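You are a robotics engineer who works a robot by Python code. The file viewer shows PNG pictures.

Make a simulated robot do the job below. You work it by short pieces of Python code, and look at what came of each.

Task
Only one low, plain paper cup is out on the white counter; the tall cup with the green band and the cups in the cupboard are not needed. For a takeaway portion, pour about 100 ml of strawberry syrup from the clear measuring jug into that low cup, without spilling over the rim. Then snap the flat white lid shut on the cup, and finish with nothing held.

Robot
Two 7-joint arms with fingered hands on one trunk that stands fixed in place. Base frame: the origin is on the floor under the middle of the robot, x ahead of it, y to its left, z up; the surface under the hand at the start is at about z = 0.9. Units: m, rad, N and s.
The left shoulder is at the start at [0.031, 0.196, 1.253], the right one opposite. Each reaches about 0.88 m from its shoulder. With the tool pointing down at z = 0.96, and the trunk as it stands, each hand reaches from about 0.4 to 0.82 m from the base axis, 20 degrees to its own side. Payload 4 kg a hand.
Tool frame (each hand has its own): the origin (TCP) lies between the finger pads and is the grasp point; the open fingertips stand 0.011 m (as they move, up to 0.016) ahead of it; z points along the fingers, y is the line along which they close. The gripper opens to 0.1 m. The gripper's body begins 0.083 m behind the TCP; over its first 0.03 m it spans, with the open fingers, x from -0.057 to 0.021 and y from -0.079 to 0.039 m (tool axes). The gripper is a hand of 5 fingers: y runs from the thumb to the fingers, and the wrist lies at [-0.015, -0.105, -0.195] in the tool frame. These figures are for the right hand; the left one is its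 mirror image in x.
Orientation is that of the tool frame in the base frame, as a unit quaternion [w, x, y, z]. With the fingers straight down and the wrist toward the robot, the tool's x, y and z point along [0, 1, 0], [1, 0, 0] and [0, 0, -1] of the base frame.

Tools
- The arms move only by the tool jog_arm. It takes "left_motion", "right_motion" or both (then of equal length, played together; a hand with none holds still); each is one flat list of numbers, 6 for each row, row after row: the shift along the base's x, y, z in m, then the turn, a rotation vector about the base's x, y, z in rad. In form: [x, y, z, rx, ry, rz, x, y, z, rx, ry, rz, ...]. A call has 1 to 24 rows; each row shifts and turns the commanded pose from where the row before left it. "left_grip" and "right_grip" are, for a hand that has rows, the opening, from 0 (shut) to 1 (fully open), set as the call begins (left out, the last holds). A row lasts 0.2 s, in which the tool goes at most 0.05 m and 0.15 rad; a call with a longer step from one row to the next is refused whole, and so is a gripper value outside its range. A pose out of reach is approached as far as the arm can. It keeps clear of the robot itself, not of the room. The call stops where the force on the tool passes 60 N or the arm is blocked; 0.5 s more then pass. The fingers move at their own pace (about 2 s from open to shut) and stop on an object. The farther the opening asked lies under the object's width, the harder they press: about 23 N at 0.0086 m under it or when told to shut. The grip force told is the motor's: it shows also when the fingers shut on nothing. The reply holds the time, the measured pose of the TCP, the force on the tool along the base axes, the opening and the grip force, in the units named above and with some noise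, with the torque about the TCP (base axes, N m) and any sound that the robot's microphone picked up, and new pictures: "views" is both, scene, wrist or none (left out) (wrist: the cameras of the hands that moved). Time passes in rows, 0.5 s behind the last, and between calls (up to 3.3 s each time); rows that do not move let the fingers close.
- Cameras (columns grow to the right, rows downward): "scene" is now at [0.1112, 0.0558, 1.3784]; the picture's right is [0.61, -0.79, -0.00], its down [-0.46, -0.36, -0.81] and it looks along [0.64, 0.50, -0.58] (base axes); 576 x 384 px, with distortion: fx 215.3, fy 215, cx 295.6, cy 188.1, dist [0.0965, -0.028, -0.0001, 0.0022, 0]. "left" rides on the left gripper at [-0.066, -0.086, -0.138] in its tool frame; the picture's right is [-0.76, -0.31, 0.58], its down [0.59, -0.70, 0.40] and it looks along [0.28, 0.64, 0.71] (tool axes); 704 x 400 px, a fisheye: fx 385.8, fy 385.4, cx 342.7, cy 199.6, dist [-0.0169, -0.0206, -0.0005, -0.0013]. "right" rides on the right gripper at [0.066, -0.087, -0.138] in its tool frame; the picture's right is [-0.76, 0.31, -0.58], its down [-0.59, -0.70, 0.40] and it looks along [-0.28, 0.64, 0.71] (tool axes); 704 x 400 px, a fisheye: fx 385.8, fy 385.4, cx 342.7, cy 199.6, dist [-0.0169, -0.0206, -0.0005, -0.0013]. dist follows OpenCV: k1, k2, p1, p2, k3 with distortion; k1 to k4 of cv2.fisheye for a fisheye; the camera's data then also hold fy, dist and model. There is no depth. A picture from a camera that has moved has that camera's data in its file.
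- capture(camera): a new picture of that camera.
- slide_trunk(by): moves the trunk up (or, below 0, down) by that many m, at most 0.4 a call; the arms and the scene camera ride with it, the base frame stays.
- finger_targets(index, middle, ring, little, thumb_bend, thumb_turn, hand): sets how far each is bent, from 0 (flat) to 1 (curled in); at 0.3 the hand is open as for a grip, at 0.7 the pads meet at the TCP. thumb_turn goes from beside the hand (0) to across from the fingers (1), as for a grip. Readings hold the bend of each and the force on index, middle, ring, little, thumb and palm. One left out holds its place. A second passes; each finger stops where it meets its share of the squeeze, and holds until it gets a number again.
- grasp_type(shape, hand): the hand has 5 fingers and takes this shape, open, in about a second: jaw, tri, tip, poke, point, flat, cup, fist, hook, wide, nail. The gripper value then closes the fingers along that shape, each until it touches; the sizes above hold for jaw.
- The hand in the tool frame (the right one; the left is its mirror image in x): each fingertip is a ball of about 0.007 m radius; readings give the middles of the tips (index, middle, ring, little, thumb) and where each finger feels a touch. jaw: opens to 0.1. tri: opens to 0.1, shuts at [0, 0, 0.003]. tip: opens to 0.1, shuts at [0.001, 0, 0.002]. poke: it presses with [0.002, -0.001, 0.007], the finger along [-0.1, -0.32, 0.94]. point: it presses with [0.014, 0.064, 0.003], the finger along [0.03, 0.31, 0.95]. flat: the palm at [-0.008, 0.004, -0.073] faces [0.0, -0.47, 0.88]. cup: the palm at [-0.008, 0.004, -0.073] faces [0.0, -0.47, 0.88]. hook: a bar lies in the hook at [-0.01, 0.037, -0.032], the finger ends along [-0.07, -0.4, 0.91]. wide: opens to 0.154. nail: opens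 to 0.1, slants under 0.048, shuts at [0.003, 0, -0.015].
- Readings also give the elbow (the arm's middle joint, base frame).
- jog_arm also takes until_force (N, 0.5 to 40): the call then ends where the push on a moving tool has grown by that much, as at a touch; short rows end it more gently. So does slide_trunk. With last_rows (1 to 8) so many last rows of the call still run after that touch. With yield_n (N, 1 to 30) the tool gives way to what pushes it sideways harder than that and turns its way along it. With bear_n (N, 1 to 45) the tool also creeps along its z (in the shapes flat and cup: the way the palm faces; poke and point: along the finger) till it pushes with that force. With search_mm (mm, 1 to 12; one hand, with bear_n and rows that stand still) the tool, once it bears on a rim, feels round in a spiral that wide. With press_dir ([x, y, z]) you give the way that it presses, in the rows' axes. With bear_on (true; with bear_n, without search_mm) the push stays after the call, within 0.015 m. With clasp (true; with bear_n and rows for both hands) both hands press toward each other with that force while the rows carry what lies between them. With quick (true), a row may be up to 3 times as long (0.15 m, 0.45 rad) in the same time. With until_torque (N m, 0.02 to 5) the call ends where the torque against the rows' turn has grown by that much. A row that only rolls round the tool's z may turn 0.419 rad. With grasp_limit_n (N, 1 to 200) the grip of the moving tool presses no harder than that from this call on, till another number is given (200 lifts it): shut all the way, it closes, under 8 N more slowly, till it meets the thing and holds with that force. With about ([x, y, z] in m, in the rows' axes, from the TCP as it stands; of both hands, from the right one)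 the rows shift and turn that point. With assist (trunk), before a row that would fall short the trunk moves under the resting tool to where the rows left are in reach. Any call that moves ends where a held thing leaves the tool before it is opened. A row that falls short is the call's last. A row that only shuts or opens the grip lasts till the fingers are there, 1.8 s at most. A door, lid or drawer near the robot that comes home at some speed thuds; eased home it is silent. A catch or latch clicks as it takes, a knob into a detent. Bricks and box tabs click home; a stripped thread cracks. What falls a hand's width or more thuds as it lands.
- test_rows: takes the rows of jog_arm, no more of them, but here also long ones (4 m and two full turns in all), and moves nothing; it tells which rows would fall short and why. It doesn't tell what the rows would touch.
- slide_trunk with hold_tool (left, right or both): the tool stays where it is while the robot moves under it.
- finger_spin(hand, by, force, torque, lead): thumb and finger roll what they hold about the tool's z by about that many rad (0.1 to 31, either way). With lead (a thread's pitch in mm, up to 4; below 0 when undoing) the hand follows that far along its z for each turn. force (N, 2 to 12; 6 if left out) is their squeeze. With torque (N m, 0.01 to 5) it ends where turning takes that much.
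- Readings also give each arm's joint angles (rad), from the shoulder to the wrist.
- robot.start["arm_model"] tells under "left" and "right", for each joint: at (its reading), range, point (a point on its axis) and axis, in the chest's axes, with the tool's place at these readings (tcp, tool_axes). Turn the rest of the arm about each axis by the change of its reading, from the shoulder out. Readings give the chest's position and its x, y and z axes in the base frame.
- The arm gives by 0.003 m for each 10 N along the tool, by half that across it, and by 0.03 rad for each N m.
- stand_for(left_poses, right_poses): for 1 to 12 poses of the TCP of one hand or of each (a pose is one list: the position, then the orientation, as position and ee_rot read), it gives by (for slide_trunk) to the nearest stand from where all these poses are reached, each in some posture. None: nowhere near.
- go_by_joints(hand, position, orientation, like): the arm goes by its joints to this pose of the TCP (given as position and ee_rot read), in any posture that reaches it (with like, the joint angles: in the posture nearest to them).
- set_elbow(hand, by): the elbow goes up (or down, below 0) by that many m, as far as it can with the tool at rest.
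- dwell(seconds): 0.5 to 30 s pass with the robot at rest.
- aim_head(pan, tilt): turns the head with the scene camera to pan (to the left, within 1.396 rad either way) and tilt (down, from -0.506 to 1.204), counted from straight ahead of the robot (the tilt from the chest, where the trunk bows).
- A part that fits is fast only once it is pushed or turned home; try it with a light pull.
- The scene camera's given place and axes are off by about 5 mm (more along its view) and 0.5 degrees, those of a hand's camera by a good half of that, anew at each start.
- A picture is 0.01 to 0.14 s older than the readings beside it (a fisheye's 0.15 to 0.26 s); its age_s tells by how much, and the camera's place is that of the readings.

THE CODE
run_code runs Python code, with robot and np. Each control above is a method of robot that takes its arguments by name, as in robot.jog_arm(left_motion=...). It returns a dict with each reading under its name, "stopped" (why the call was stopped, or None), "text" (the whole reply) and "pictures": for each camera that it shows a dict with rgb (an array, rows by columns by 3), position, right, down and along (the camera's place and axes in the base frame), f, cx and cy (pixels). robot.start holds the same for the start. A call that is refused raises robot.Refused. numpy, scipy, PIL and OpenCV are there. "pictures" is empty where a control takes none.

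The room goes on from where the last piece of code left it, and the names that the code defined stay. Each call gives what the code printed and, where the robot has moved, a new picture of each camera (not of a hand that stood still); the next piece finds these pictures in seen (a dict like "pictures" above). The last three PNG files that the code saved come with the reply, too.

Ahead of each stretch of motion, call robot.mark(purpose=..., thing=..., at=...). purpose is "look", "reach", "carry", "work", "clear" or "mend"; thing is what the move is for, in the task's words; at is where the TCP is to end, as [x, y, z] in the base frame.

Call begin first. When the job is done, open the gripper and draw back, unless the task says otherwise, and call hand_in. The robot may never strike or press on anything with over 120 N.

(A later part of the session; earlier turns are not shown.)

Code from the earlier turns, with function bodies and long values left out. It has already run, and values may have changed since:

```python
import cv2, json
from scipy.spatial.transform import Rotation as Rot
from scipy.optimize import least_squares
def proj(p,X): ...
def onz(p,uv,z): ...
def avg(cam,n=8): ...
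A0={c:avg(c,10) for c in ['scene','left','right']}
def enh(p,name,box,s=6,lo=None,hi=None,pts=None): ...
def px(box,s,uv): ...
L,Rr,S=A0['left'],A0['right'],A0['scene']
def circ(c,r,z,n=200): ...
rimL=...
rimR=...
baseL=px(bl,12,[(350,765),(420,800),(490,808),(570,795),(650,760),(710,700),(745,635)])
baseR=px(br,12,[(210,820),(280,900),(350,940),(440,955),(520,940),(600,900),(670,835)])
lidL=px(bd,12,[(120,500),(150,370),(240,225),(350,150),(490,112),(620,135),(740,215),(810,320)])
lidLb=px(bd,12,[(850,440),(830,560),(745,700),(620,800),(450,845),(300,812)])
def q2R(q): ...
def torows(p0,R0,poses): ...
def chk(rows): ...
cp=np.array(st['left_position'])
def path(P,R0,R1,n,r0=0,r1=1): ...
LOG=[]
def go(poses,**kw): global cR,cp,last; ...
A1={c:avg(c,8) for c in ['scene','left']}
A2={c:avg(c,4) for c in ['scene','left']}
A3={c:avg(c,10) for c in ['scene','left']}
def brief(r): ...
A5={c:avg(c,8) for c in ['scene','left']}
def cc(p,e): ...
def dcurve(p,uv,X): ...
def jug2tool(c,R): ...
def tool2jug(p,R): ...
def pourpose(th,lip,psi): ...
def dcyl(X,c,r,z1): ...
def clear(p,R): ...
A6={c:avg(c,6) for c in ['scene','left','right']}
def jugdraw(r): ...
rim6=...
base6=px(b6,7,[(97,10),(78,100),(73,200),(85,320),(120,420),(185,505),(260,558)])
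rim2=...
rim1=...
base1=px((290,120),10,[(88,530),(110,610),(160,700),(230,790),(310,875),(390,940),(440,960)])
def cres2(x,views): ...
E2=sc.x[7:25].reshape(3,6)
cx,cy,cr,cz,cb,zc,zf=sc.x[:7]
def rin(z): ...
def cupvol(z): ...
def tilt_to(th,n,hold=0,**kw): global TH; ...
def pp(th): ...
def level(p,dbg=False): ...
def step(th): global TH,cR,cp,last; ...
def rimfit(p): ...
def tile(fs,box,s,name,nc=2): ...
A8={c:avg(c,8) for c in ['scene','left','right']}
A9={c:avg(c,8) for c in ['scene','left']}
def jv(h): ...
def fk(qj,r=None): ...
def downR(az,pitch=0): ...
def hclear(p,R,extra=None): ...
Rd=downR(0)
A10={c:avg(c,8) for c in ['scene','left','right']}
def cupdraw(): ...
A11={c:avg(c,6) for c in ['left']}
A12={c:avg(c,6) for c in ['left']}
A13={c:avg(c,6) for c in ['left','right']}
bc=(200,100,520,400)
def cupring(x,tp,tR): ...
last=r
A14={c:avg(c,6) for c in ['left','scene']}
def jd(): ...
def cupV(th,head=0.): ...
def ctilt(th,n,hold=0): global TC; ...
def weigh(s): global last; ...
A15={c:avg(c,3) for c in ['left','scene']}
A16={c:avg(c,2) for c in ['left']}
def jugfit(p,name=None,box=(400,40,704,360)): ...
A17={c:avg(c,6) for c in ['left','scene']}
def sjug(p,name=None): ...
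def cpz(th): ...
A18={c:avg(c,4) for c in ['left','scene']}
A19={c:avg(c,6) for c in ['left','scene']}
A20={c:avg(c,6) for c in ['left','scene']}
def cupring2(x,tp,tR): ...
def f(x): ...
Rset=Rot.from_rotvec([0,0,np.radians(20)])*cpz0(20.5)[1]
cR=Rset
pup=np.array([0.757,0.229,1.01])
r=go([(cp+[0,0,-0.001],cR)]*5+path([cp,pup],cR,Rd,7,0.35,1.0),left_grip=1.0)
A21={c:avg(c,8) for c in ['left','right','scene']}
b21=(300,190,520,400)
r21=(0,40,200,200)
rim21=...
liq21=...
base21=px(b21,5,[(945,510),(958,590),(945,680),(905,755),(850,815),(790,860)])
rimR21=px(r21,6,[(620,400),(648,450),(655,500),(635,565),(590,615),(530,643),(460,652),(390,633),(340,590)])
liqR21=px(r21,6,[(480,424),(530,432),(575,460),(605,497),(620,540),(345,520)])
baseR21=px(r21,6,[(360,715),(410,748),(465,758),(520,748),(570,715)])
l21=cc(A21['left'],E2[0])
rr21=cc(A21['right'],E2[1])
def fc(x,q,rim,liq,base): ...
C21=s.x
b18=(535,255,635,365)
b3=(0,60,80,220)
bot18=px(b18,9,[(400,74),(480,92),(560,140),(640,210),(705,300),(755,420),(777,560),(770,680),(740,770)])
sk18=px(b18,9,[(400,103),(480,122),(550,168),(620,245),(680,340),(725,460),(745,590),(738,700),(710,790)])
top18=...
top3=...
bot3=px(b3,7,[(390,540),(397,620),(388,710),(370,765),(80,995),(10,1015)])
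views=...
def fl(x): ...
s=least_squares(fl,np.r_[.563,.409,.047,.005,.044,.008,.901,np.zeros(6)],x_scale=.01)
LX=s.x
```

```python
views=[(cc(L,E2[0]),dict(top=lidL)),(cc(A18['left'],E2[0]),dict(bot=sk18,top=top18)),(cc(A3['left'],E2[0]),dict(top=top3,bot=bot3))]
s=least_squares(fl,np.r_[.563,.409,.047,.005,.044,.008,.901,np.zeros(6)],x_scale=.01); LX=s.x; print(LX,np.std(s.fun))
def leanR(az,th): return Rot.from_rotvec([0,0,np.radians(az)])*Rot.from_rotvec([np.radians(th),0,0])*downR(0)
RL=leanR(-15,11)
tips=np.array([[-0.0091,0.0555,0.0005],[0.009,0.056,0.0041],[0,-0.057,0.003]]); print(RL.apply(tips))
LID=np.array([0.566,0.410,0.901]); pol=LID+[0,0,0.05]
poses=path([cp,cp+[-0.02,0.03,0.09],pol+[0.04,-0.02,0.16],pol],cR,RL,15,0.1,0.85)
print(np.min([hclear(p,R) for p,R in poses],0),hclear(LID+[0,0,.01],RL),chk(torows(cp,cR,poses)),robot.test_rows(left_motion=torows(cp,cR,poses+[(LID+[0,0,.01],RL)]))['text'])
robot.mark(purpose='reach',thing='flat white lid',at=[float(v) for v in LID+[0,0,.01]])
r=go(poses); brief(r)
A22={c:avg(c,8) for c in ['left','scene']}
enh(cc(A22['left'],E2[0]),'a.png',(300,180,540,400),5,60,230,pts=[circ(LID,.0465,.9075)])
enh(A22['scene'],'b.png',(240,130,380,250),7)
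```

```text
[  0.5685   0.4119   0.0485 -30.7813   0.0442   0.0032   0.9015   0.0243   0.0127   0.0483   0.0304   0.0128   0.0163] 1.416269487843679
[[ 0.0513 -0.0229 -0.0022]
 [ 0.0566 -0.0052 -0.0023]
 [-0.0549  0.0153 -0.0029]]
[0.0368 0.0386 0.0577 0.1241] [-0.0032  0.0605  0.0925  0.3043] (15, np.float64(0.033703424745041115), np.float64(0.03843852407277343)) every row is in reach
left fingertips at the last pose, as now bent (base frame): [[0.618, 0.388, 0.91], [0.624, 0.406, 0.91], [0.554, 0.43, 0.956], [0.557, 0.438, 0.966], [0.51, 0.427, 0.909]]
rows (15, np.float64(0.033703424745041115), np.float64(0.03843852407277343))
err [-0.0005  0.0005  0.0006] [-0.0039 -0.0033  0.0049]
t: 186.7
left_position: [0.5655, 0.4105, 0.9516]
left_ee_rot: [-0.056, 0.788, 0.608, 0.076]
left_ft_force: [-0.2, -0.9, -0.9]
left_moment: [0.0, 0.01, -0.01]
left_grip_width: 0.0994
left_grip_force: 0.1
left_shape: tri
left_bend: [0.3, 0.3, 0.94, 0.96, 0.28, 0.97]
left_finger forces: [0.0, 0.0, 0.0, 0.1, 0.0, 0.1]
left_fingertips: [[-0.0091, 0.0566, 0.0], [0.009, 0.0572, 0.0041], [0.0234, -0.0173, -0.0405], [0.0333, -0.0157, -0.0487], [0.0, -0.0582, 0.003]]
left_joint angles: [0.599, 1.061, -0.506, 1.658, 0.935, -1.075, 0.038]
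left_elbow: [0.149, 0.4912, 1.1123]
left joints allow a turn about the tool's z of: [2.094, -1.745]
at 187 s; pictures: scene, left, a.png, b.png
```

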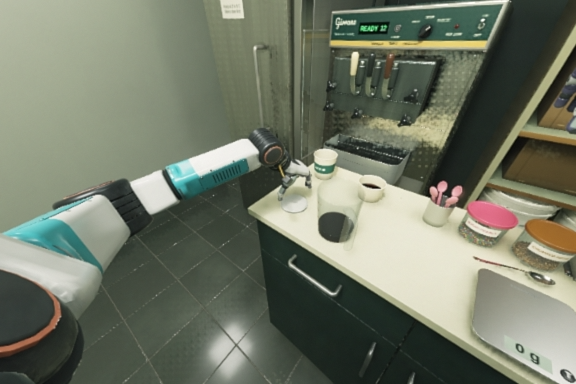

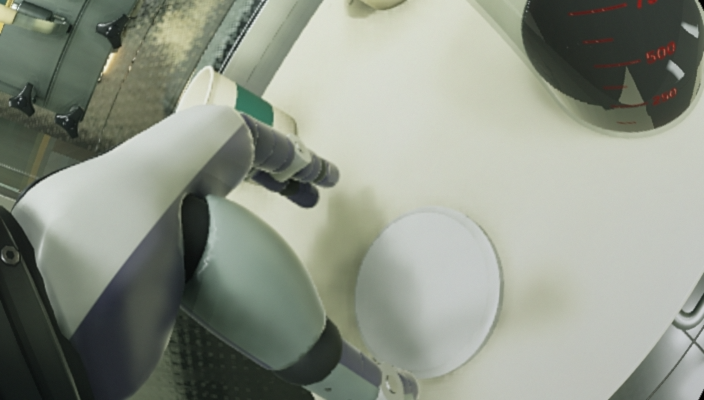

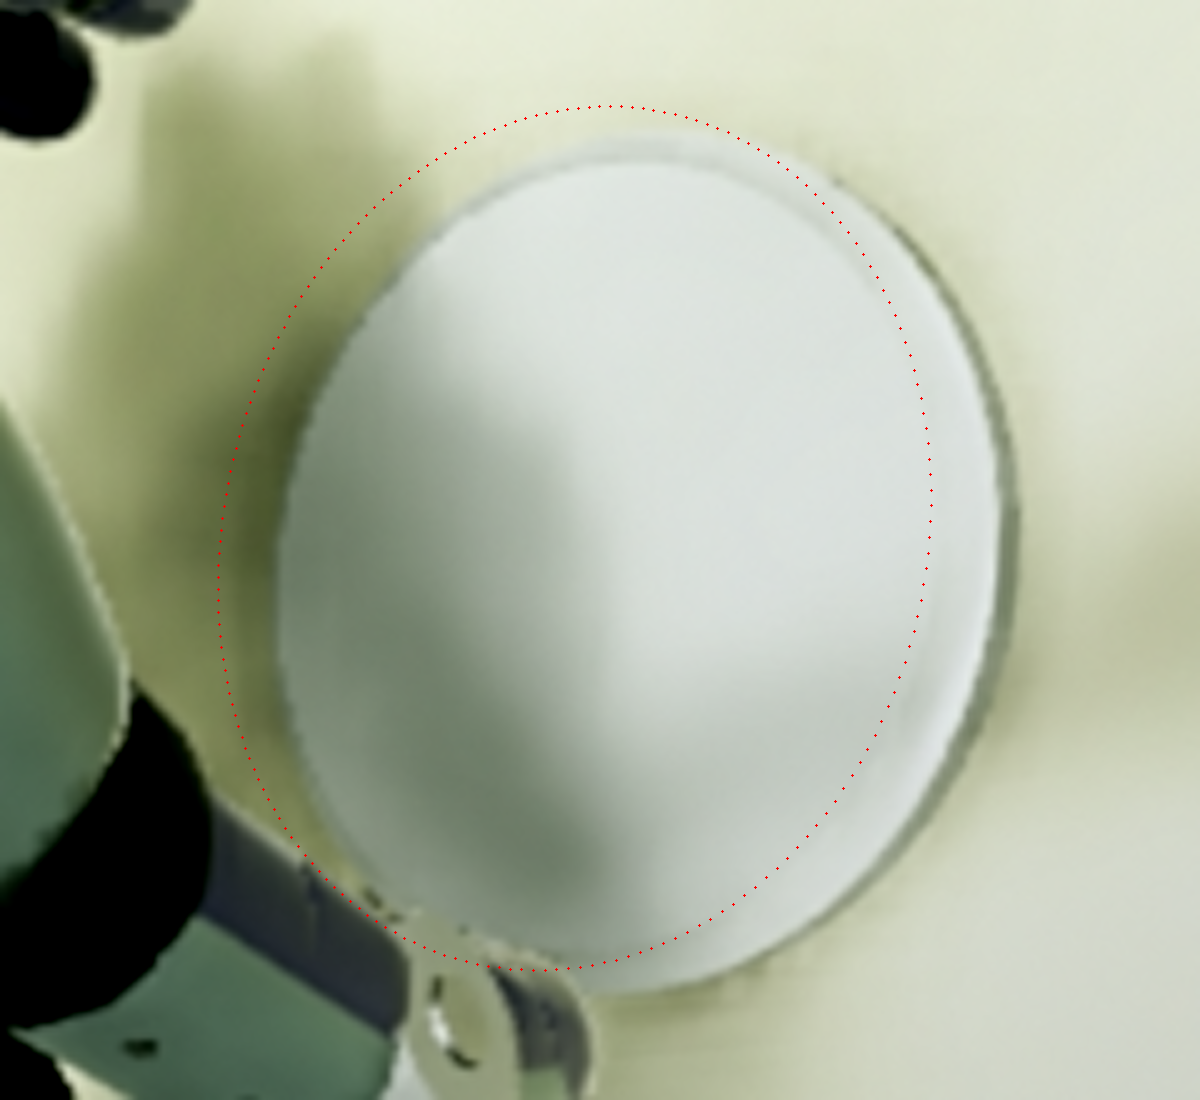

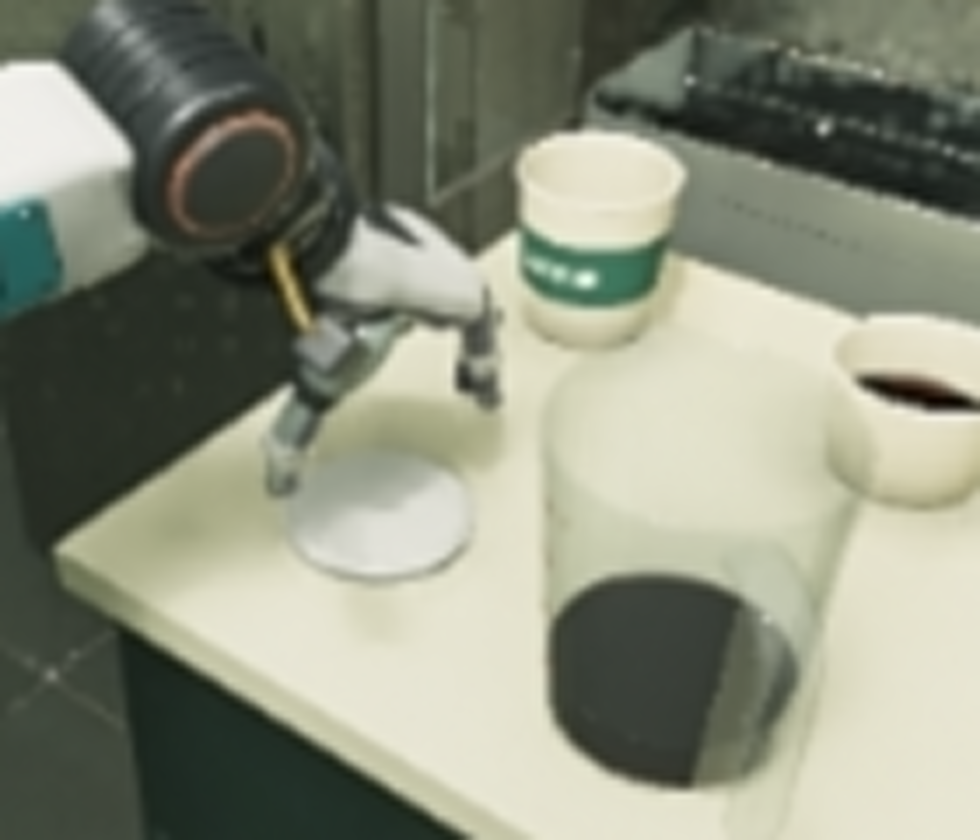

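```python
b22=(300,180,540,400)
top22=px(b22,5,[(277,600),(288,490),(325,380),(385,285),(460,212),(550,170),(640,157),(730,176),(810,222),(870,280),(912,700),(290,730),(335,840)])
sk22=px(b22,5,[(835,180),(905,245),(960,335),(992,440),(1000,540),(990,640),(955,750),(900,845),(830,912)])
bot22=px(b22,5,[(905,232),(965,315),(1005,420),(1021,530),(1010,640),(975,745),(915,845),(840,915),(750,967),(660,992)])
rim10=None
def speck(p,X,e,w=9):
    q=cc(p,e); u,v=proj(q,X)[0]
    if not(w+6<u<p['rgb'].shape[1]-w-6 and w+6<v<p['rgb'].shape[0]-w-6): return None
    g=p['f32'].mean(2); d=cv2.GaussianBlur(g,(0,0),4)-cv2.GaussianBlur(g,(0,0),1.2); x0,y0=int(u)-w,int(v)-w
    sub=cv2.resize(d[y0:y0+2*w+1,x0:x0+2*w+1],None,fx=8,fy=8,interpolation=cv2.INTER_CUBIC); j,i=np.unravel_index(sub.argmax(),sub.shape)
    return px((x0,y0),8,(i,j)),sub.max(),g[int(v)-8:int(v)+8,int(u)-8:int(u)+8].std()
AL=dict(A0=A0,A1=A1,A2=A2,A5=A5,A8=A8,A9=A9,A10=A10,A11=A11,A12=A12,A13=A13,A14=A14,A15=A15,A16=A16,A17=A17,A18=A18,A19=A19,A20=A20,A21=A21,A22=A22)
SP1=np.array([.815,.139,.901]); SP2=onz(cc(A21['left'],E2[0]),px(b21,5,(248,270)),.901)[0]; print(SP2)
spobs=[]
for n,A in AL.items():
    for k,X in enumerate((SP1,SP2)):
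        o=speck(A['left'],X,E2[0])
        if o is not None and o[2]<9 and o[1]>1.5: spobs.append((n,k,o[0])); print(n,k,o[0],round(o[1],1),round(o[2],1),np.round(o[0]-proj(cc(A['left'],E2[0]),X)[0],1))
```

```text
[0.8493 0.2703 0.901 ]
A0 0 [520.3125  37.8125] 4.0 1.4 [-1.2  0.5]
A1 0 [367.3125 202.6875] 15.0 2.1 [  8.9 -10.2]
A2 0 [307.3125 177.0625] 3.9 1.8 [-0.   0.4]
A5 1 [203.6875 107.1875] 3.3 4.5 [-9.6 -7.2]
A9 0 [356.4375 212.6875] 2.5 2.7 [-6.6 -7.6]
A10 0 [513.3125 194.4375] 17.0 7.6 [-0.7  2. ]
A10 1 [346.5625 250.6875] 8.7 8.6 [ -4.7 -10. ]
A11 0 [494.6875 147.6875] 15.0 7.8 [-1.1 -0.2]
A11 1 [305.3125 244.3125] 2.5 2.9 [-1.8  9.1]
A12 0 [492.5625 150.5625] 15.3 7.7 [-2.3  0.7]
A12 1 [296.6875 245.3125] 2.7 3.0 [-9.4  8.4]
A13 0 [496.6875 163.5625] 14.7 7.1 [-4.3  2.3]
A13 1 [325.4375 251.3125] 1.8 1.6 [5.6 8.5]
A14 0 [418.8125  82.1875] 6.1 2.0 [-0.8  1. ]
A14 1 [350.6875 151.6875] 24.0 5.1 [-9.4 -9.9]
A15 0 [443.5625  36.3125] 7.7 2.4 [ 0.5 -0.8]
A15 1 [396.6875 119.6875] 23.5 6.9 [ -9.6 -10.3]
A16 1 [418.6875  92.6875] 13.0 3.9 [-10.3  -8. ]
A17 1 [418.6875  97.4375] 16.6 5.5 [-9.5 -4. ]
A19 0 [393.8125 111.9375] 5.8 1.9 [-0.5  0.6]
A20 0 [412.6875  87.5625] 7.8 2.5 [ 0.8 -0.4]
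A21 0 [504.3125 175.8125] 14.9 6.1 [-0.4 -1.1]
A21 1 [349.5625 243.5625] 8.4 4.4 [ 0.4 -0.1]
at 187 s; pictures: none, as the robot has not moved
```

```python
good=['A0','A2','A10','A11','A12','A13','A14','A15','A19','A20','A21']
OB={}
def add(n,cam,k,uv): OB.setdefault((n,cam),{})[k]=uv
AL['A6']=A6; AL['A3']=A3
for n,k,uv in spobs:
    if k==0 and n in good: add(n,'left','speck',uv)
add('A0','right','speck',px((0,0),3,(433,460))); add('A21','right','speck',px(r21,6,(867,682)))
for k,uv in dict(rim=rimL,base=baseL,ltop=lidL,lbot=lidLb).items(): add('A0','left',k,uv)
for k,uv in dict(rim=rimR,base=baseR).items(): add('A0','right',k,uv)
add('A1','left','rim',rim1); add('A1','left','base',base1); add('A2','left','rim',rim2); add('A6','left','rim',rim6); add('A6','left','base',base6)
add('A11','left','rim',px(bc,3,[(420,212),(480,203),(550,213),(615,255),(662,320),(684,400),(682,490),(660,575),(620,655),(565,715),(505,755),(250,345),(320,268)]))
add('A11','left','base',px(bc,3,[(770,480),(789,560),(780,640),(745,710),(690,755)]))
add('A21','left','rim2',rim21); add('A21','left','base2',base21); add('A21','right','rim2',rimR21); add('A21','right','base2',baseR21)
add('A18','left','ltop',top18); add('A18','left','lsk',sk18); add('A18','left','lbot',bot18)
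add('A3','left','ltop',top3); add('A3','left','lbot',bot3)
add('A22','left','ltop',top22); add('A22','left','lsk',sk22); add('A22','left','lbot',bot22)
keys=list(OB)
nm=['zc','cx','cy','cr','ch','cb','dx','dy','sx','sy','lx','ly','r0','r1','h1','r2','h2']
def bun(x,verbose=False):
    q=dict(zip(nm,x)); e=x[len(nm):len(nm)+12].reshape(2,6); d=x[len(nm)+12:].reshape(-1,6); z=q['zc']; l=(q['lx'],q['ly'])
    C=dict(rim=circ((q['cx'],q['cy']),q['cr'],z+q['ch'],90),base=circ((q['cx'],q['cy']),q['cb'],z,90),rim2=circ((q['dx'],q['dy']),q['cr'],z+q['ch'],90),base2=circ((q['dx'],q['dy']),q['cb'],z,90),lbot=circ(l,q['r0'],z,90),lsk=circ(l,q['r1'],z+q['h1'],90),ltop=circ(l,q['r2'],z+q['h2'],90)); out=[]
    for (n,cam),dd in zip(keys,d):
        p=cc(cc(AL[n][cam],e[0 if cam=='left' else 1]),dd)
        for k,uv in OB[(n,cam)].items():
            v=(proj(p,[q['sx'],q['sy'],z])[0]-uv)/.4 if k=='speck' else dcurve(p,uv,C[k])/(1.0 if 'base' in k else .6)
            out.append(v)
            if verbose: print(n,cam,k,round(float(np.sqrt(np.mean(v**2))),2))
    out+=[(e[:,:3]/.0025).ravel(),(e[:,3:]/.004).ravel(),(d[:,:3]/.0005).ravel(),(d[:,3:]/.002).ravel(),[(q['r0']-q['r1'])/.0005]]
    return np.concatenate(out)
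x=np.r_[.901,.777,.2286,.0436,.059,.0366,.759,.2297,.815,.139,.565,.406,.047,.047,.003,.0435,.007,E2[:2].ravel(),np.zeros(6*len(keys))]
sb=least_squares(bun,x,x_scale=.01,loss='soft_l1',max_nfev=30); B=dict(zip(nm,sb.x)); sdv=np.sqrt(np.diag(np.linalg.inv(sb.jac.T@sb.jac)))
for k,v,s_ in zip(nm,sb.x,sdv): print(k,round(v,4),round(s_,4))
E3=sb.x[len(nm):len(nm)+12].reshape(2,6); print(E3,sdv[len(nm):len(nm)+6]); D3=sb.x[len(nm)+12:].reshape(-1,6); print(np.abs(D3).max(0)); _=bun(sb.x,True)
```

```text
zc 0.9005 0.0008
cx 0.7762 0.0017
cy 0.228 0.0006
cr 0.0435 0.0002
ch 0.0595 0.0005
cb 0.0369 0.0004
dx 0.7564 0.0017
dy 0.2307 0.0007
sx 0.8142 0.0017
sy 0.1408 0.0006
lx 0.5613 0.0018
ly 0.4094 0.001
r0 0.0481 0.0003
r1 0.0479 0.0004
h1 0.0039 0.0006
r2 0.0433 0.0003
h2 0.0061 0.0005
[[ 0.0019  0.0013  0.0034  0.0033  0.0042  0.0022]
 [-0.0004  0.0014 -0.0074  0.0023  0.0005  0.0022]] [0.0006 0.0013 0.0017 0.002  0.0019 0.0023]
[0.0008 0.0015 0.0015 0.0035 0.0041 0.0016]
A0 left speck 0.5
A0 left rim 0.62
A0 left base 0.52
A0 left ltop 1.03
A0 left lbot 0.27
A2 left speck 0.92
A2 left rim 0.68
A10 left speck 0.31
A11 left speck 0.3
A11 left rim 0.77
A11 left base 2.65
A12 left speck 0.04
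A13 left speck 0.41
A14 left speck 0.33
A15 left speck 0.38
A19 left speck 0.27
A20 left speck 0.32
A21 left speck 1.97
A21 left rim2 1.07
A21 left base2 0.54
A0 right speck 0.32
A0 right rim 0.45
A0 right base 0.51
A21 right speck 0.62
A21 right rim2 1.38
A21 right base2 0.22
A1 left rim 0.57
A1 left base 0.37
A6 left rim 0.8
A6 left base 0.39
A18 left ltop 1.53
A18 left lsk 0.76
A18 left lbot 1.06
A3 left ltop 0.88
A3 left lbot 3.95
A22 left ltop 1.0
A22 left lsk 0.82
A22 left lbot 1.76
at 187 s; pictures: none, as the robot has not moved
```

```python
LID=np.array([B['lx']+0.0005,B['ly'],0.9005]); pl=np.array([LID[0]+0.0004,LID[1]-0.0003,0.910])
robot.mark(purpose='reach',thing='flat white lid',at=[float(v) for v in pl])
r=go(path([cp,pl+[0,0,0.025],pl+[0,0,0.009]],cR,RL,4)); print(r['left_ft_force'],r['left_finger forces'])
r=go([(pl+[0,0,0.009-0.002*(i+1)],RL) for i in range(8)],until_force=2.5); brief(r)
A23={c:avg(c,8) for c in ['left','scene']}
def lidpts(c,z): return [circ(c,B['r2'],z+B['h2']),circ(c,B['r0'],z)]
enh(cc(A23['left'],E3[0]),'a.png',(240,130,480,400),4,40,230,pts=lidpts(LID,.9005))
enh(A23['scene'],'b.png',(260,160,340,230),12)
```

```text
rows (4, np.float64(0.010806072646968102), np.float64(3.108012608937941e-17))
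err [ 0.0017 -0.0005  0.003 ] [-0.0026 -0.0046  0.002 ]
[-1.2, 0.4, 0.4] [0.0, 0.0, 0.0, 0.0, 0.1, 0.1]
rows (8, np.float64(0.0020000000000000018), np.float64(0.0))
err [0. 0. 0.] [0. 0. 0.]
t: 190.0
left_position: [0.5633, 0.4108, 0.9118]
left_ee_rot: [-0.056, 0.789, 0.607, 0.076]
left_ft_force: [-0.5, 0.0, 0.4]
left_moment: [0.03, 0.0, -0.01]
left_grip_width: 0.0994
left_grip_force: 0.0
left_shape: tri
left_bend: [0.3, 0.3, 0.94, 0.96, 0.28, 0.98]
left_finger forces: [0.1, 0.0, 0.0, 0.0, 0.1, 0.0]
left_fingertips: [[-0.0091, 0.0566, 0.0], [0.009, 0.0572, 0.0041], [0.0234, -0.0173, -0.0405], [0.0333, -0.0157, -0.0487], [0.0, -0.0582, 0.003]]
left_joint angles: [0.534, 1.038, -0.518, 1.625, 0.895, -0.991, 0.04]
left_elbow: [0.1422, 0.4848, 1.0998]
left joints allow a turn about the tool's z of: [1.92, -3.316]
stopped in row 7 (left hand): the force on the tool changed by as much as was asked; the commanded pose now lies on the row's line, as far along as the tool got
at 190 s; pictures: scene, left, a.png, b.png
```

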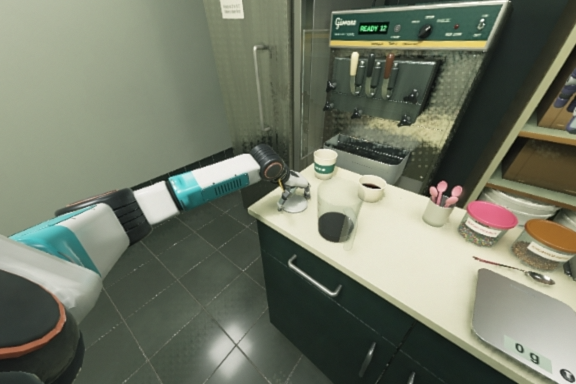

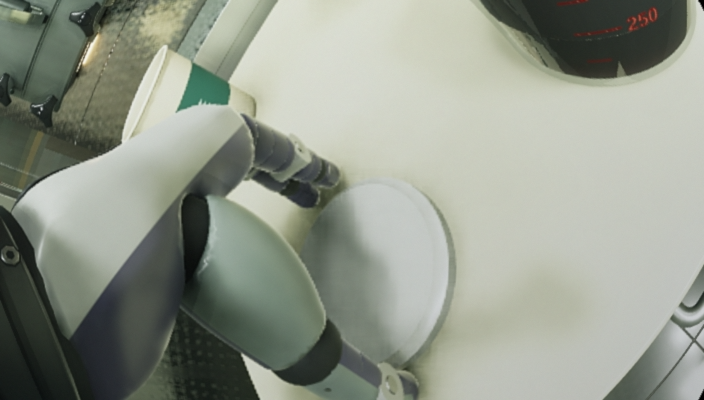

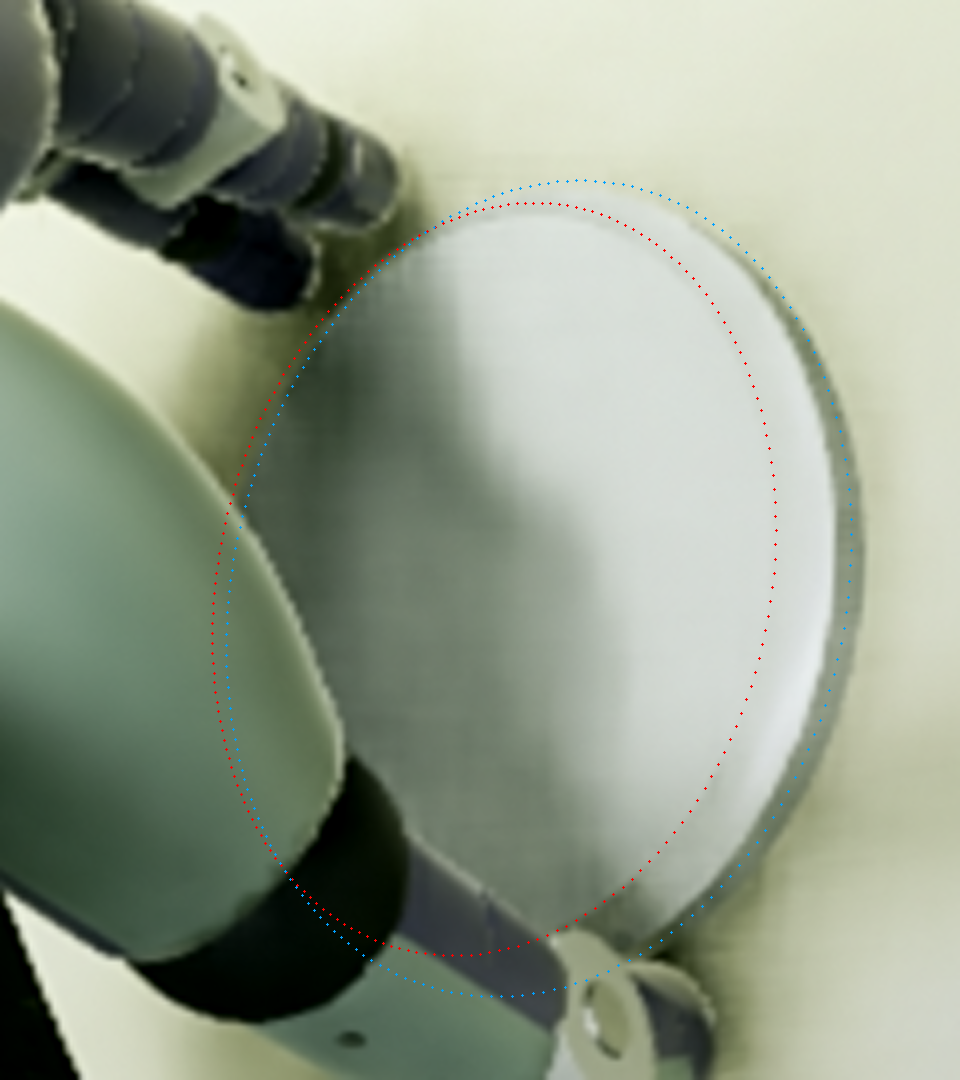

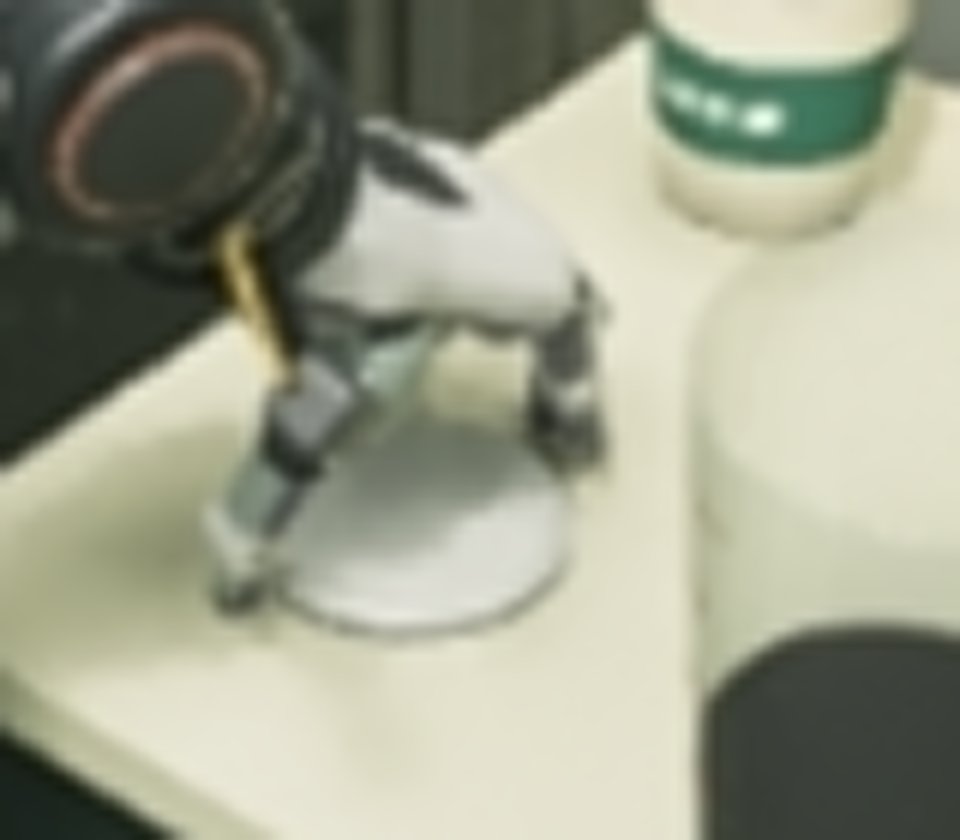

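```python
cR=RL
r=go([(cp+[-0.0005,-0.002,-0.0005],cR)]*3,bear_n=2,press_dir=[0,0,-1]); print(r['left_position'],r.get('left_mean force'),r['left_finger forces'])
cp=np.array(r['left_position'])
r=go([(cp,cR)]*4,left_grip=0.8,grasp_limit_n=5,bear_n=2,press_dir=[0,0,-1]); brief(r)
cp=np.array(r['left_position'])
A24={c:avg(c,8) for c in ['left']}
enh(cc(A24['left'],E3[0]),'a.png',(240,130,480,400),4,40,230,pts=lidpts(LID,.9005))
```

```text
rows (3, np.float64(0.0021213203435596186), np.float64(0.0))
err [-0.0023  0.0005 -0.0011] [ 0.0006 -0.0016 -0.0033]
[0.5605, 0.4093, 0.9102] [0.02, 0.49, 1.64] [0.0, 0.0, 0.0, 0.1, 2.0, 0.1]
rows (4, np.float64(0.0), np.float64(0.0))
err [ 0.0018 -0.0021  0.0003] [-0.0008 -0.0027 -0.005 ]
t: 193.2
left_position: [0.5623, 0.4072, 0.9105]
left_ee_rot: [-0.057, 0.791, 0.604, 0.077]
left_ft_force: [-0.2, 0.2, 1.9]
left_mean force: [-0.6, -0.1, 2.52]
left_moment: [0.05, 0.07, 0.0]
left_grip_width: 0.0913
left_grip_force: 5.3
left_shape: tri
left_bend: [0.34, 0.35, 1.0, 1.0, 0.32, 0.99]
left_finger forces: [2.1, 1.6, 0.1, 0.0, 5.1, 0.1]
left_fingertips: [[-0.0093, 0.0505, 0.0018], [0.0093, 0.0514, 0.0038], [0.023, -0.0199, -0.0504], [0.032, -0.0181, -0.0597], [0.0008, -0.054, 0.0032]]
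left_touch: [[-0.0093, 0.0464, 0.0045], [0.0086, 0.0466, 0.0071], -, -, [0.0002, -0.0512, 0.0056]]
left_joint angles: [0.536, 1.037, -0.522, 1.628, 0.895, -0.995, 0.037]
left_elbow: [0.142, 0.484, 1.1003]
left joints allow a turn about the tool's z of: [2.094, -3.316]
at 193 s; pictures: scene, left, a.png
```

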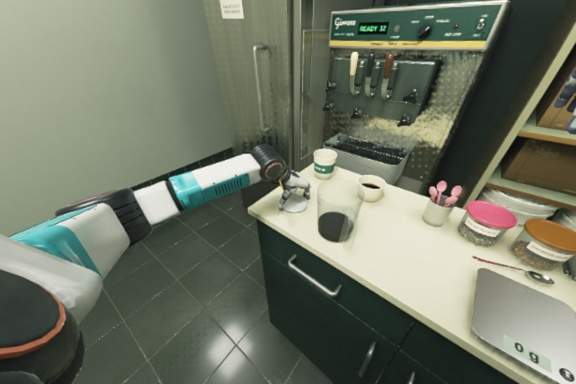

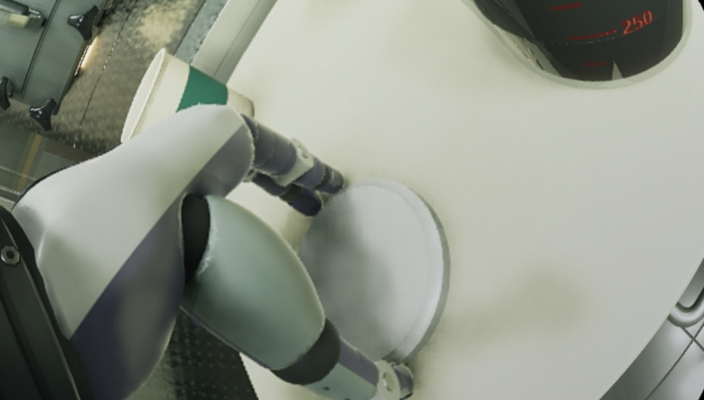

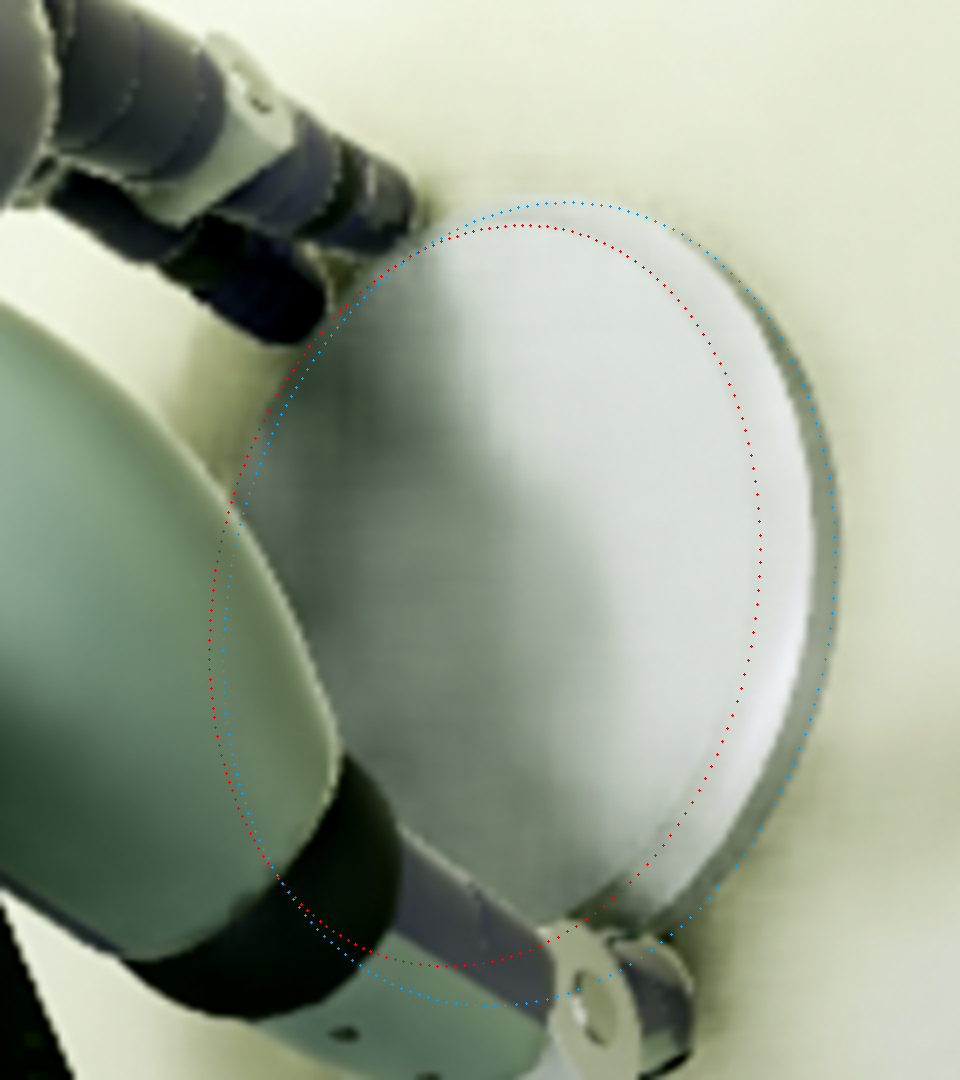

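```python
robot.mark(purpose='carry',thing='flat white lid',at=[0.7565,0.2305,0.972])
r=go([(cp+[0,0,d],cR) for d in (0.003,0.009,0.017,0.025,0.033)]); brief(r)
A25={c:avg(c,8) for c in ['left','scene']}
enh(A25['left'],'a.png',(270,160,480,390),5,40,230)
enh(A25['scene'],'b.png',(260,150,340,230),12)
```

```text
rows (5, np.float64(0.008000000000000007), np.float64(0.0))
err [0.0004 0.0001 0.0009] [-0.001  -0.0028 -0.0034]
t: 194.7
left_position: [0.5627, 0.4073, 0.9444]
left_ee_rot: [-0.057, 0.791, 0.605, 0.077]
left_ft_force: [0.1, 0.3, 0.1]
left_moment: [0.0, -0.01, 0.03]
left_grip_width: 0.0904
left_grip_force: 5.0
left_shape: tri
left_bend: [0.34, 0.35, 1.0, 1.0, 0.33, 0.98]
left_finger forces: [2.1, 1.9, 0.0, 0.0, 4.3, 0.0]
left_fingertips: [[-0.009, 0.0511, 0.0007], [0.0093, 0.0514, 0.0038], [0.0233, -0.019, -0.0533], [0.0319, -0.0168, -0.0608], [0.0011, -0.053, 0.0027]]
left_touch: [[-0.0095, 0.0454, 0.0035], [0.0075, 0.0459, 0.0063], -, -, [0.0, -0.0477, 0.0034]]
left_joint angles: [0.572, 1.065, -0.503, 1.67, 0.93, -1.058, 0.044]
left_elbow: [0.1465, 0.4888, 1.1114]
left joints allow a turn about the tool's z of: [2.618, -1.745]
at 195 s; pictures: scene, left, a.png, b.png
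```

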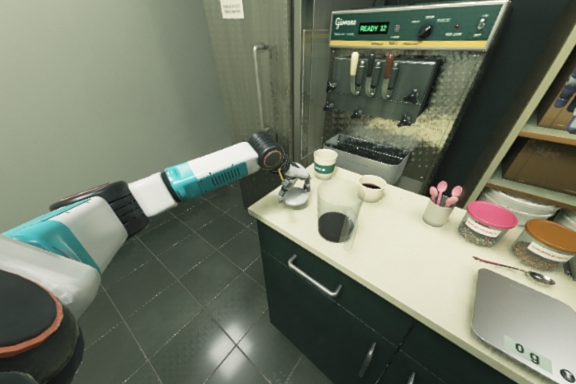

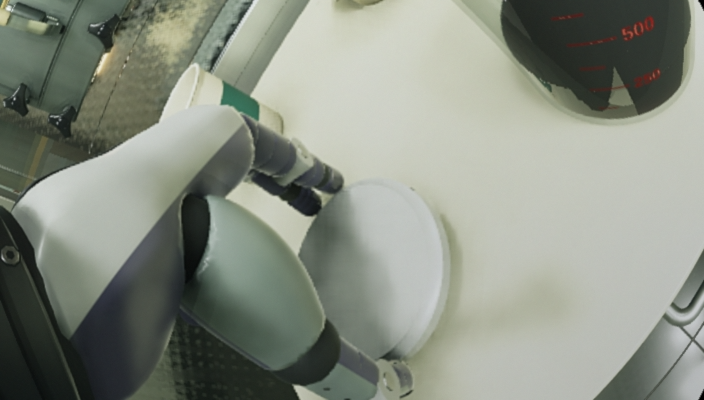

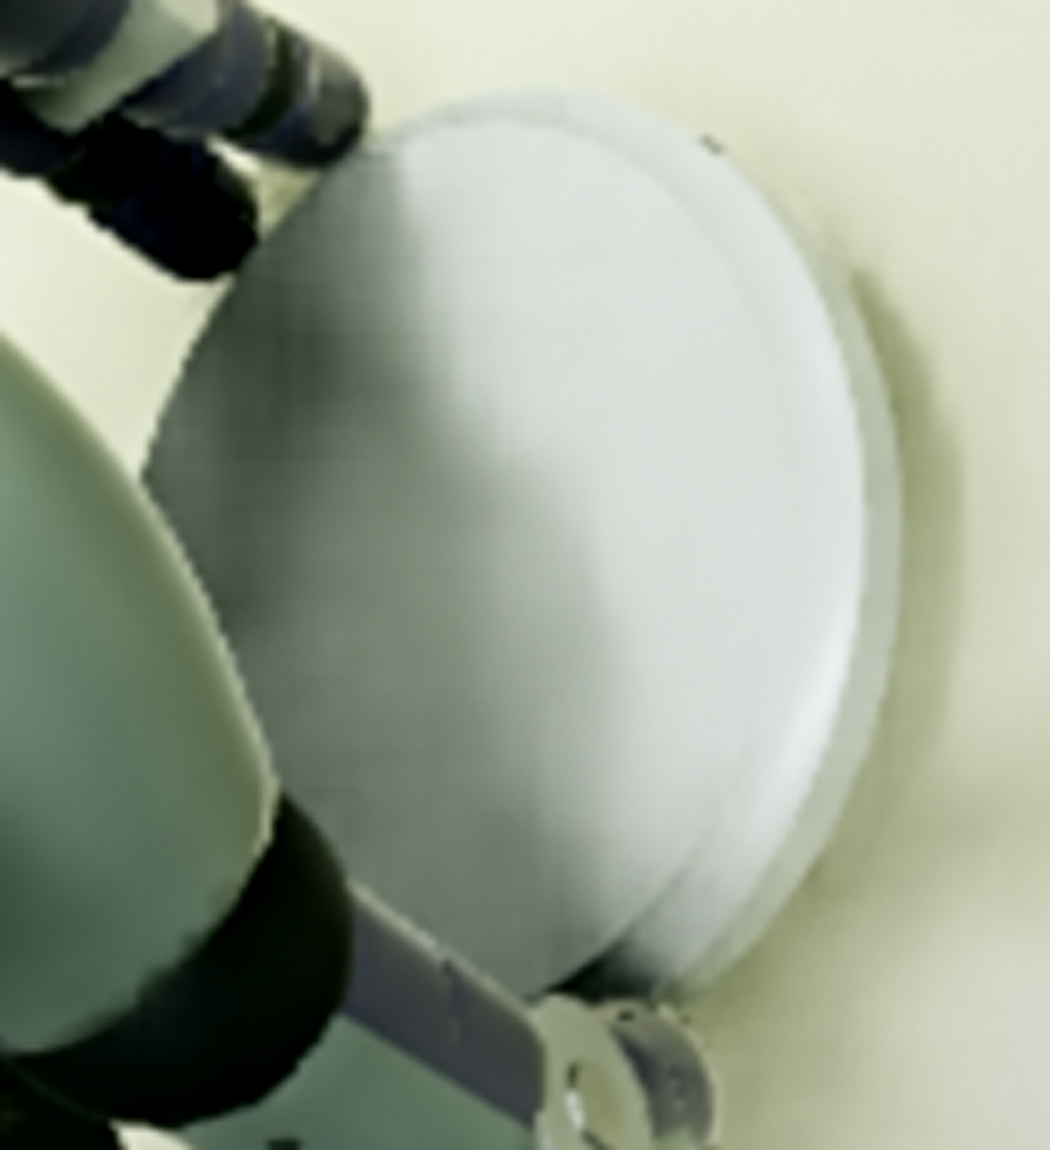

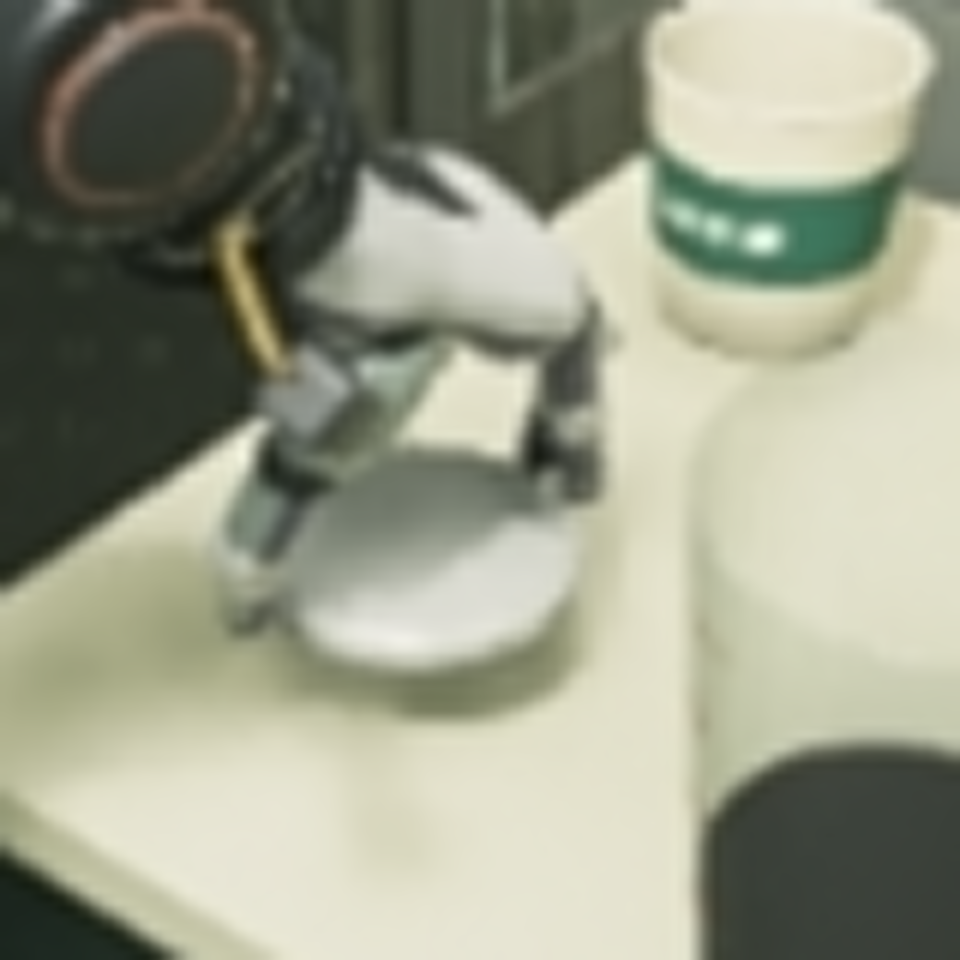

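```python
b25=(270,160,480,390); b24=(240,130,480,400)
top25=px(b25,5,[(150,460),(190,365),(245,268),(330,180),(410,135),(490,117),(570,126),(650,168),(715,240),(690,860),(620,938),(550,985)])
sk25=px(b25,5,[(800,255),(835,340),(857,440),(863,540),(852,660),(815,780),(760,885),(700,955)])
bot25=px(b25,5,[(550,90),(640,105),(720,150),(870,350),(893,450),(901,550),(888,670),(850,790),(790,895),(720,975)])
top24=px(b24,4,[(240,485),(275,400),(325,328),(385,265),(450,230),(520,218),(600,240),(620,890)])
sk24=px(b24,4,[(750,318),(788,400),(808,490),(813,570),(800,680),(765,780),(715,865),(675,905)])
bot24=px(b24,4,[(560,198),(650,215),(735,275),(795,350),(828,440),(842,550),(830,670),(795,775),(745,860),(690,920)])
def lidrings(x,tp,tR):
    Rl=Rot.from_rotvec([x[3],x[4],0]); c=tp+x[:3]
    return dict(bot=Rl.apply(circ((0,0),B['r0'],0))+c,sk=Rl.apply(circ((0,0),B['r1'],B['h1']))+c,top=Rl.apply(circ((0,0),B['r2'],B['h2']))+c)
def camtool(p):
    return None
def fitlid(p,r,ob,zprior=-0.0095):
    q=cc(p,E3[0]); tp=np.array(r['left_position']); tR=q2R(r['left_ee_rot'])
    def f(x):
        C=lidrings(x,tp,tR); return np.concatenate([dcurve(q,uv,C[k])/.5 for k,uv in ob.items()]+[[(x[2]-zprior)/.001]])
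    s=least_squares(f,[0,0,-.01,0,0],x_scale=.01); return s.x,np.std(s.fun)
print('on counter',fitlid(A24['left'],LOG[-2],dict(top=top24,sk=sk24,bot=bot24)))
LH,e=fitlid(A25['left'],LOG[-1],dict(top=top25,sk=sk25,bot=bot25)); print('lifted',LH,e)
print(q2R(LOG[-1]['left_ee_rot']).apply(np.array(LOG[-1]['left_fingertips'])[[0,1,4]]))
enh(cc(A25['left'],E3[0]),'a.png',b25,5,40,230,pts=list(lidrings(LH,np.array(last['left_position']),None).values()))
```

```text
on counter (array([-0.0001,  0.0017, -0.0107, -0.0221, -0.0127]), np.float64(1.3748857670833203))
lifted [ 0.0013  0.0019 -0.0132 -0.0085 -0.0114] 2.103641340561417
[[ 0.047  -0.0218 -0.0022]
 [ 0.0522 -0.004  -0.0018]
 [-0.0507  0.0154 -0.0026]]
at 195 s; pictures: a.png
```

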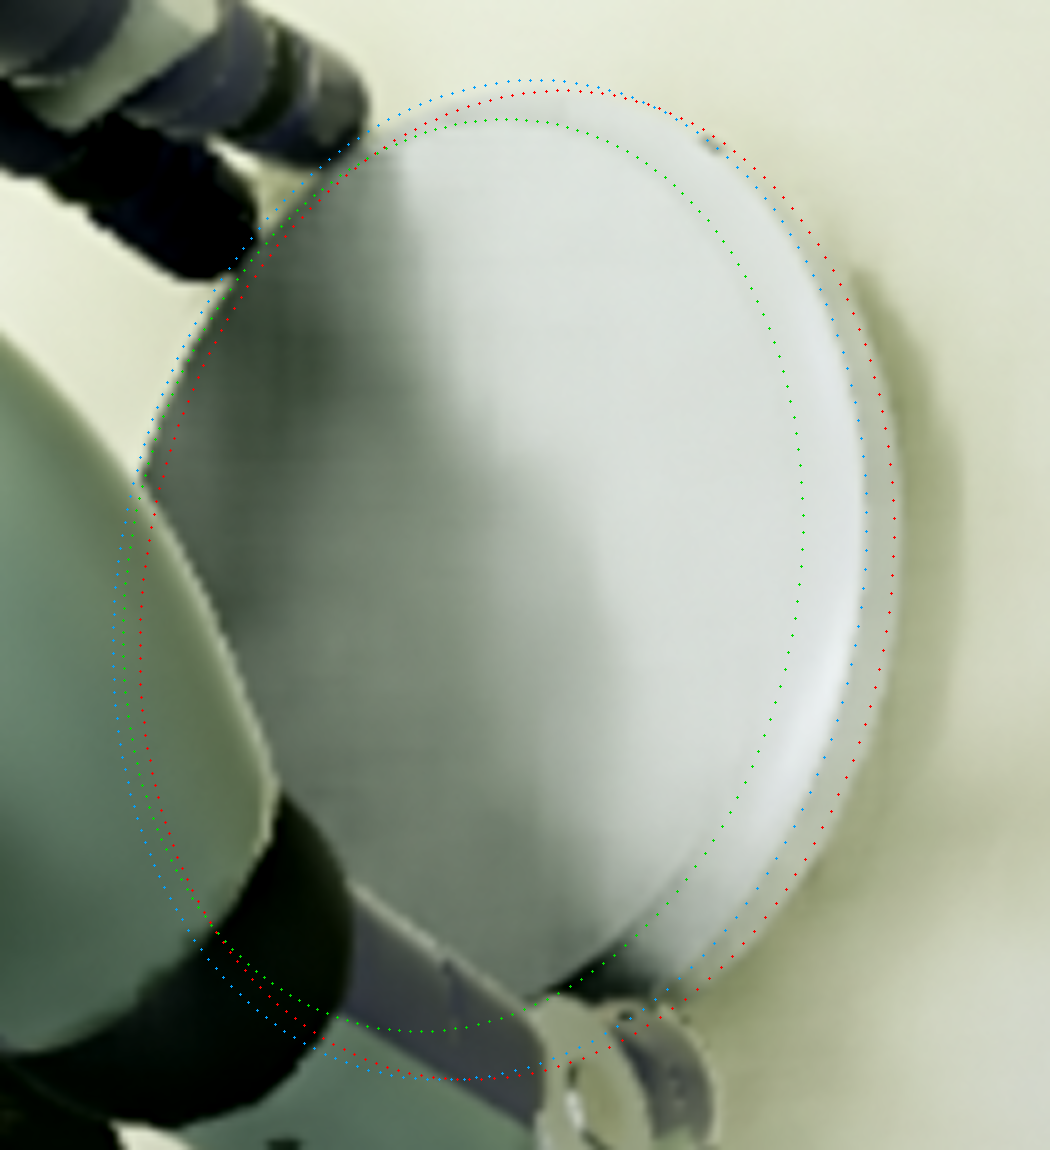

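```python
LOFF=np.array([0.0,0.0017,-0.0102]); CUP2=np.array([B['dx'],B['dy'],0.9005+B['ch']+0.0015])
lidc=RL.inv().apply(circ(LOFF,.048,LOFF[2],24))
pa=CUP2-LOFF+[0,0,0.02]
poses=path([cp,cp+[0.02,0.0,0.15],pa+[-0.04,0.04,0.12],pa],cR,RL,16)
print(np.min([hclear(p,R,lidc) for p,R in poses],0),chk(torows(cp,cR,poses)),robot.test_rows(left_motion=torows(cp,cR,poses+[(pa-[0,0,.03],RL)]))['text'])
r=go(poses+[poses[-1]]*2); brief(r)
A26={c:avg(c,8) for c in ['left','scene','right']}
def cup2(): return [circ(CUP2,B['cr'],0.9005+B['ch']),circ(CUP2,B['cb'],0.9005)]
b26=(280,160,520,400)
enh(A26['left'],'a.png',b26,5,40,230)
enh(cc(A26['left'],E3[0]),'b.png',b26,5,40,230,pts=cup2()+[circ(np.array(r['left_position'])+LOFF,.048,r['left_position'][2]+LOFF[2])])
enh(A26['right'],'c.png',(0,40,200,200),6)
```

```text
[0.0339 0.0245 0.0624 0.0904] (16, np.float64(0.030230518694996357), np.float64(0.0)) every row is in reach
left fingertips at the last pose, as now bent (base frame): [[0.803, 0.209, 0.959], [0.808, 0.226, 0.96], [0.741, 0.247, 1.018], [0.745, 0.254, 1.028], [0.705, 0.244, 0.959]]
rows (18, np.float64(0.030230518694996357), np.float64(0.0))
err [-0.0007  0.002   0.0014] [ 0.0006 -0.0016 -0.0033]
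t: 198.3
left_position: [0.7557, 0.231, 0.9931]
left_ee_rot: [-0.058, 0.791, 0.605, 0.077]
left_ft_force: [-0.9, -0.5, -0.1]
left_mean force: [-0.14, 0.26, -0.1]
left_moment: [0.0, -0.01, 0.0]
left_grip_width: 0.0908
left_grip_force: 4.8
left_shape: tri
left_bend: [0.34, 0.35, 1.0, 1.0, 0.33, 0.98]
left_finger forces: [1.6, 1.9, 0.0, 0.0, 3.8, 0.0]
left_fingertips: [[-0.0093, 0.0509, 0.0023], [0.0093, 0.0514, 0.0038], [0.0233, -0.019, -0.0533], [0.0319, -0.0168, -0.0608], [0.0018, -0.0532, 0.0029]]
left_touch: [[-0.0089, 0.0465, 0.0042], [0.0081, 0.0457, 0.0059], -, -, [-0.0001, -0.0477, 0.0041]]
left_joint angles: [1.19, 0.367, -0.738, 0.895, 0.654, -1.138, -0.031]
left_elbow: [0.339, 0.3003, 1.1376]
left joints allow a turn about the tool's z of: [0.524, -1.222]
at 198 s; pictures: scene, left, a.png, b.png, c.png
```

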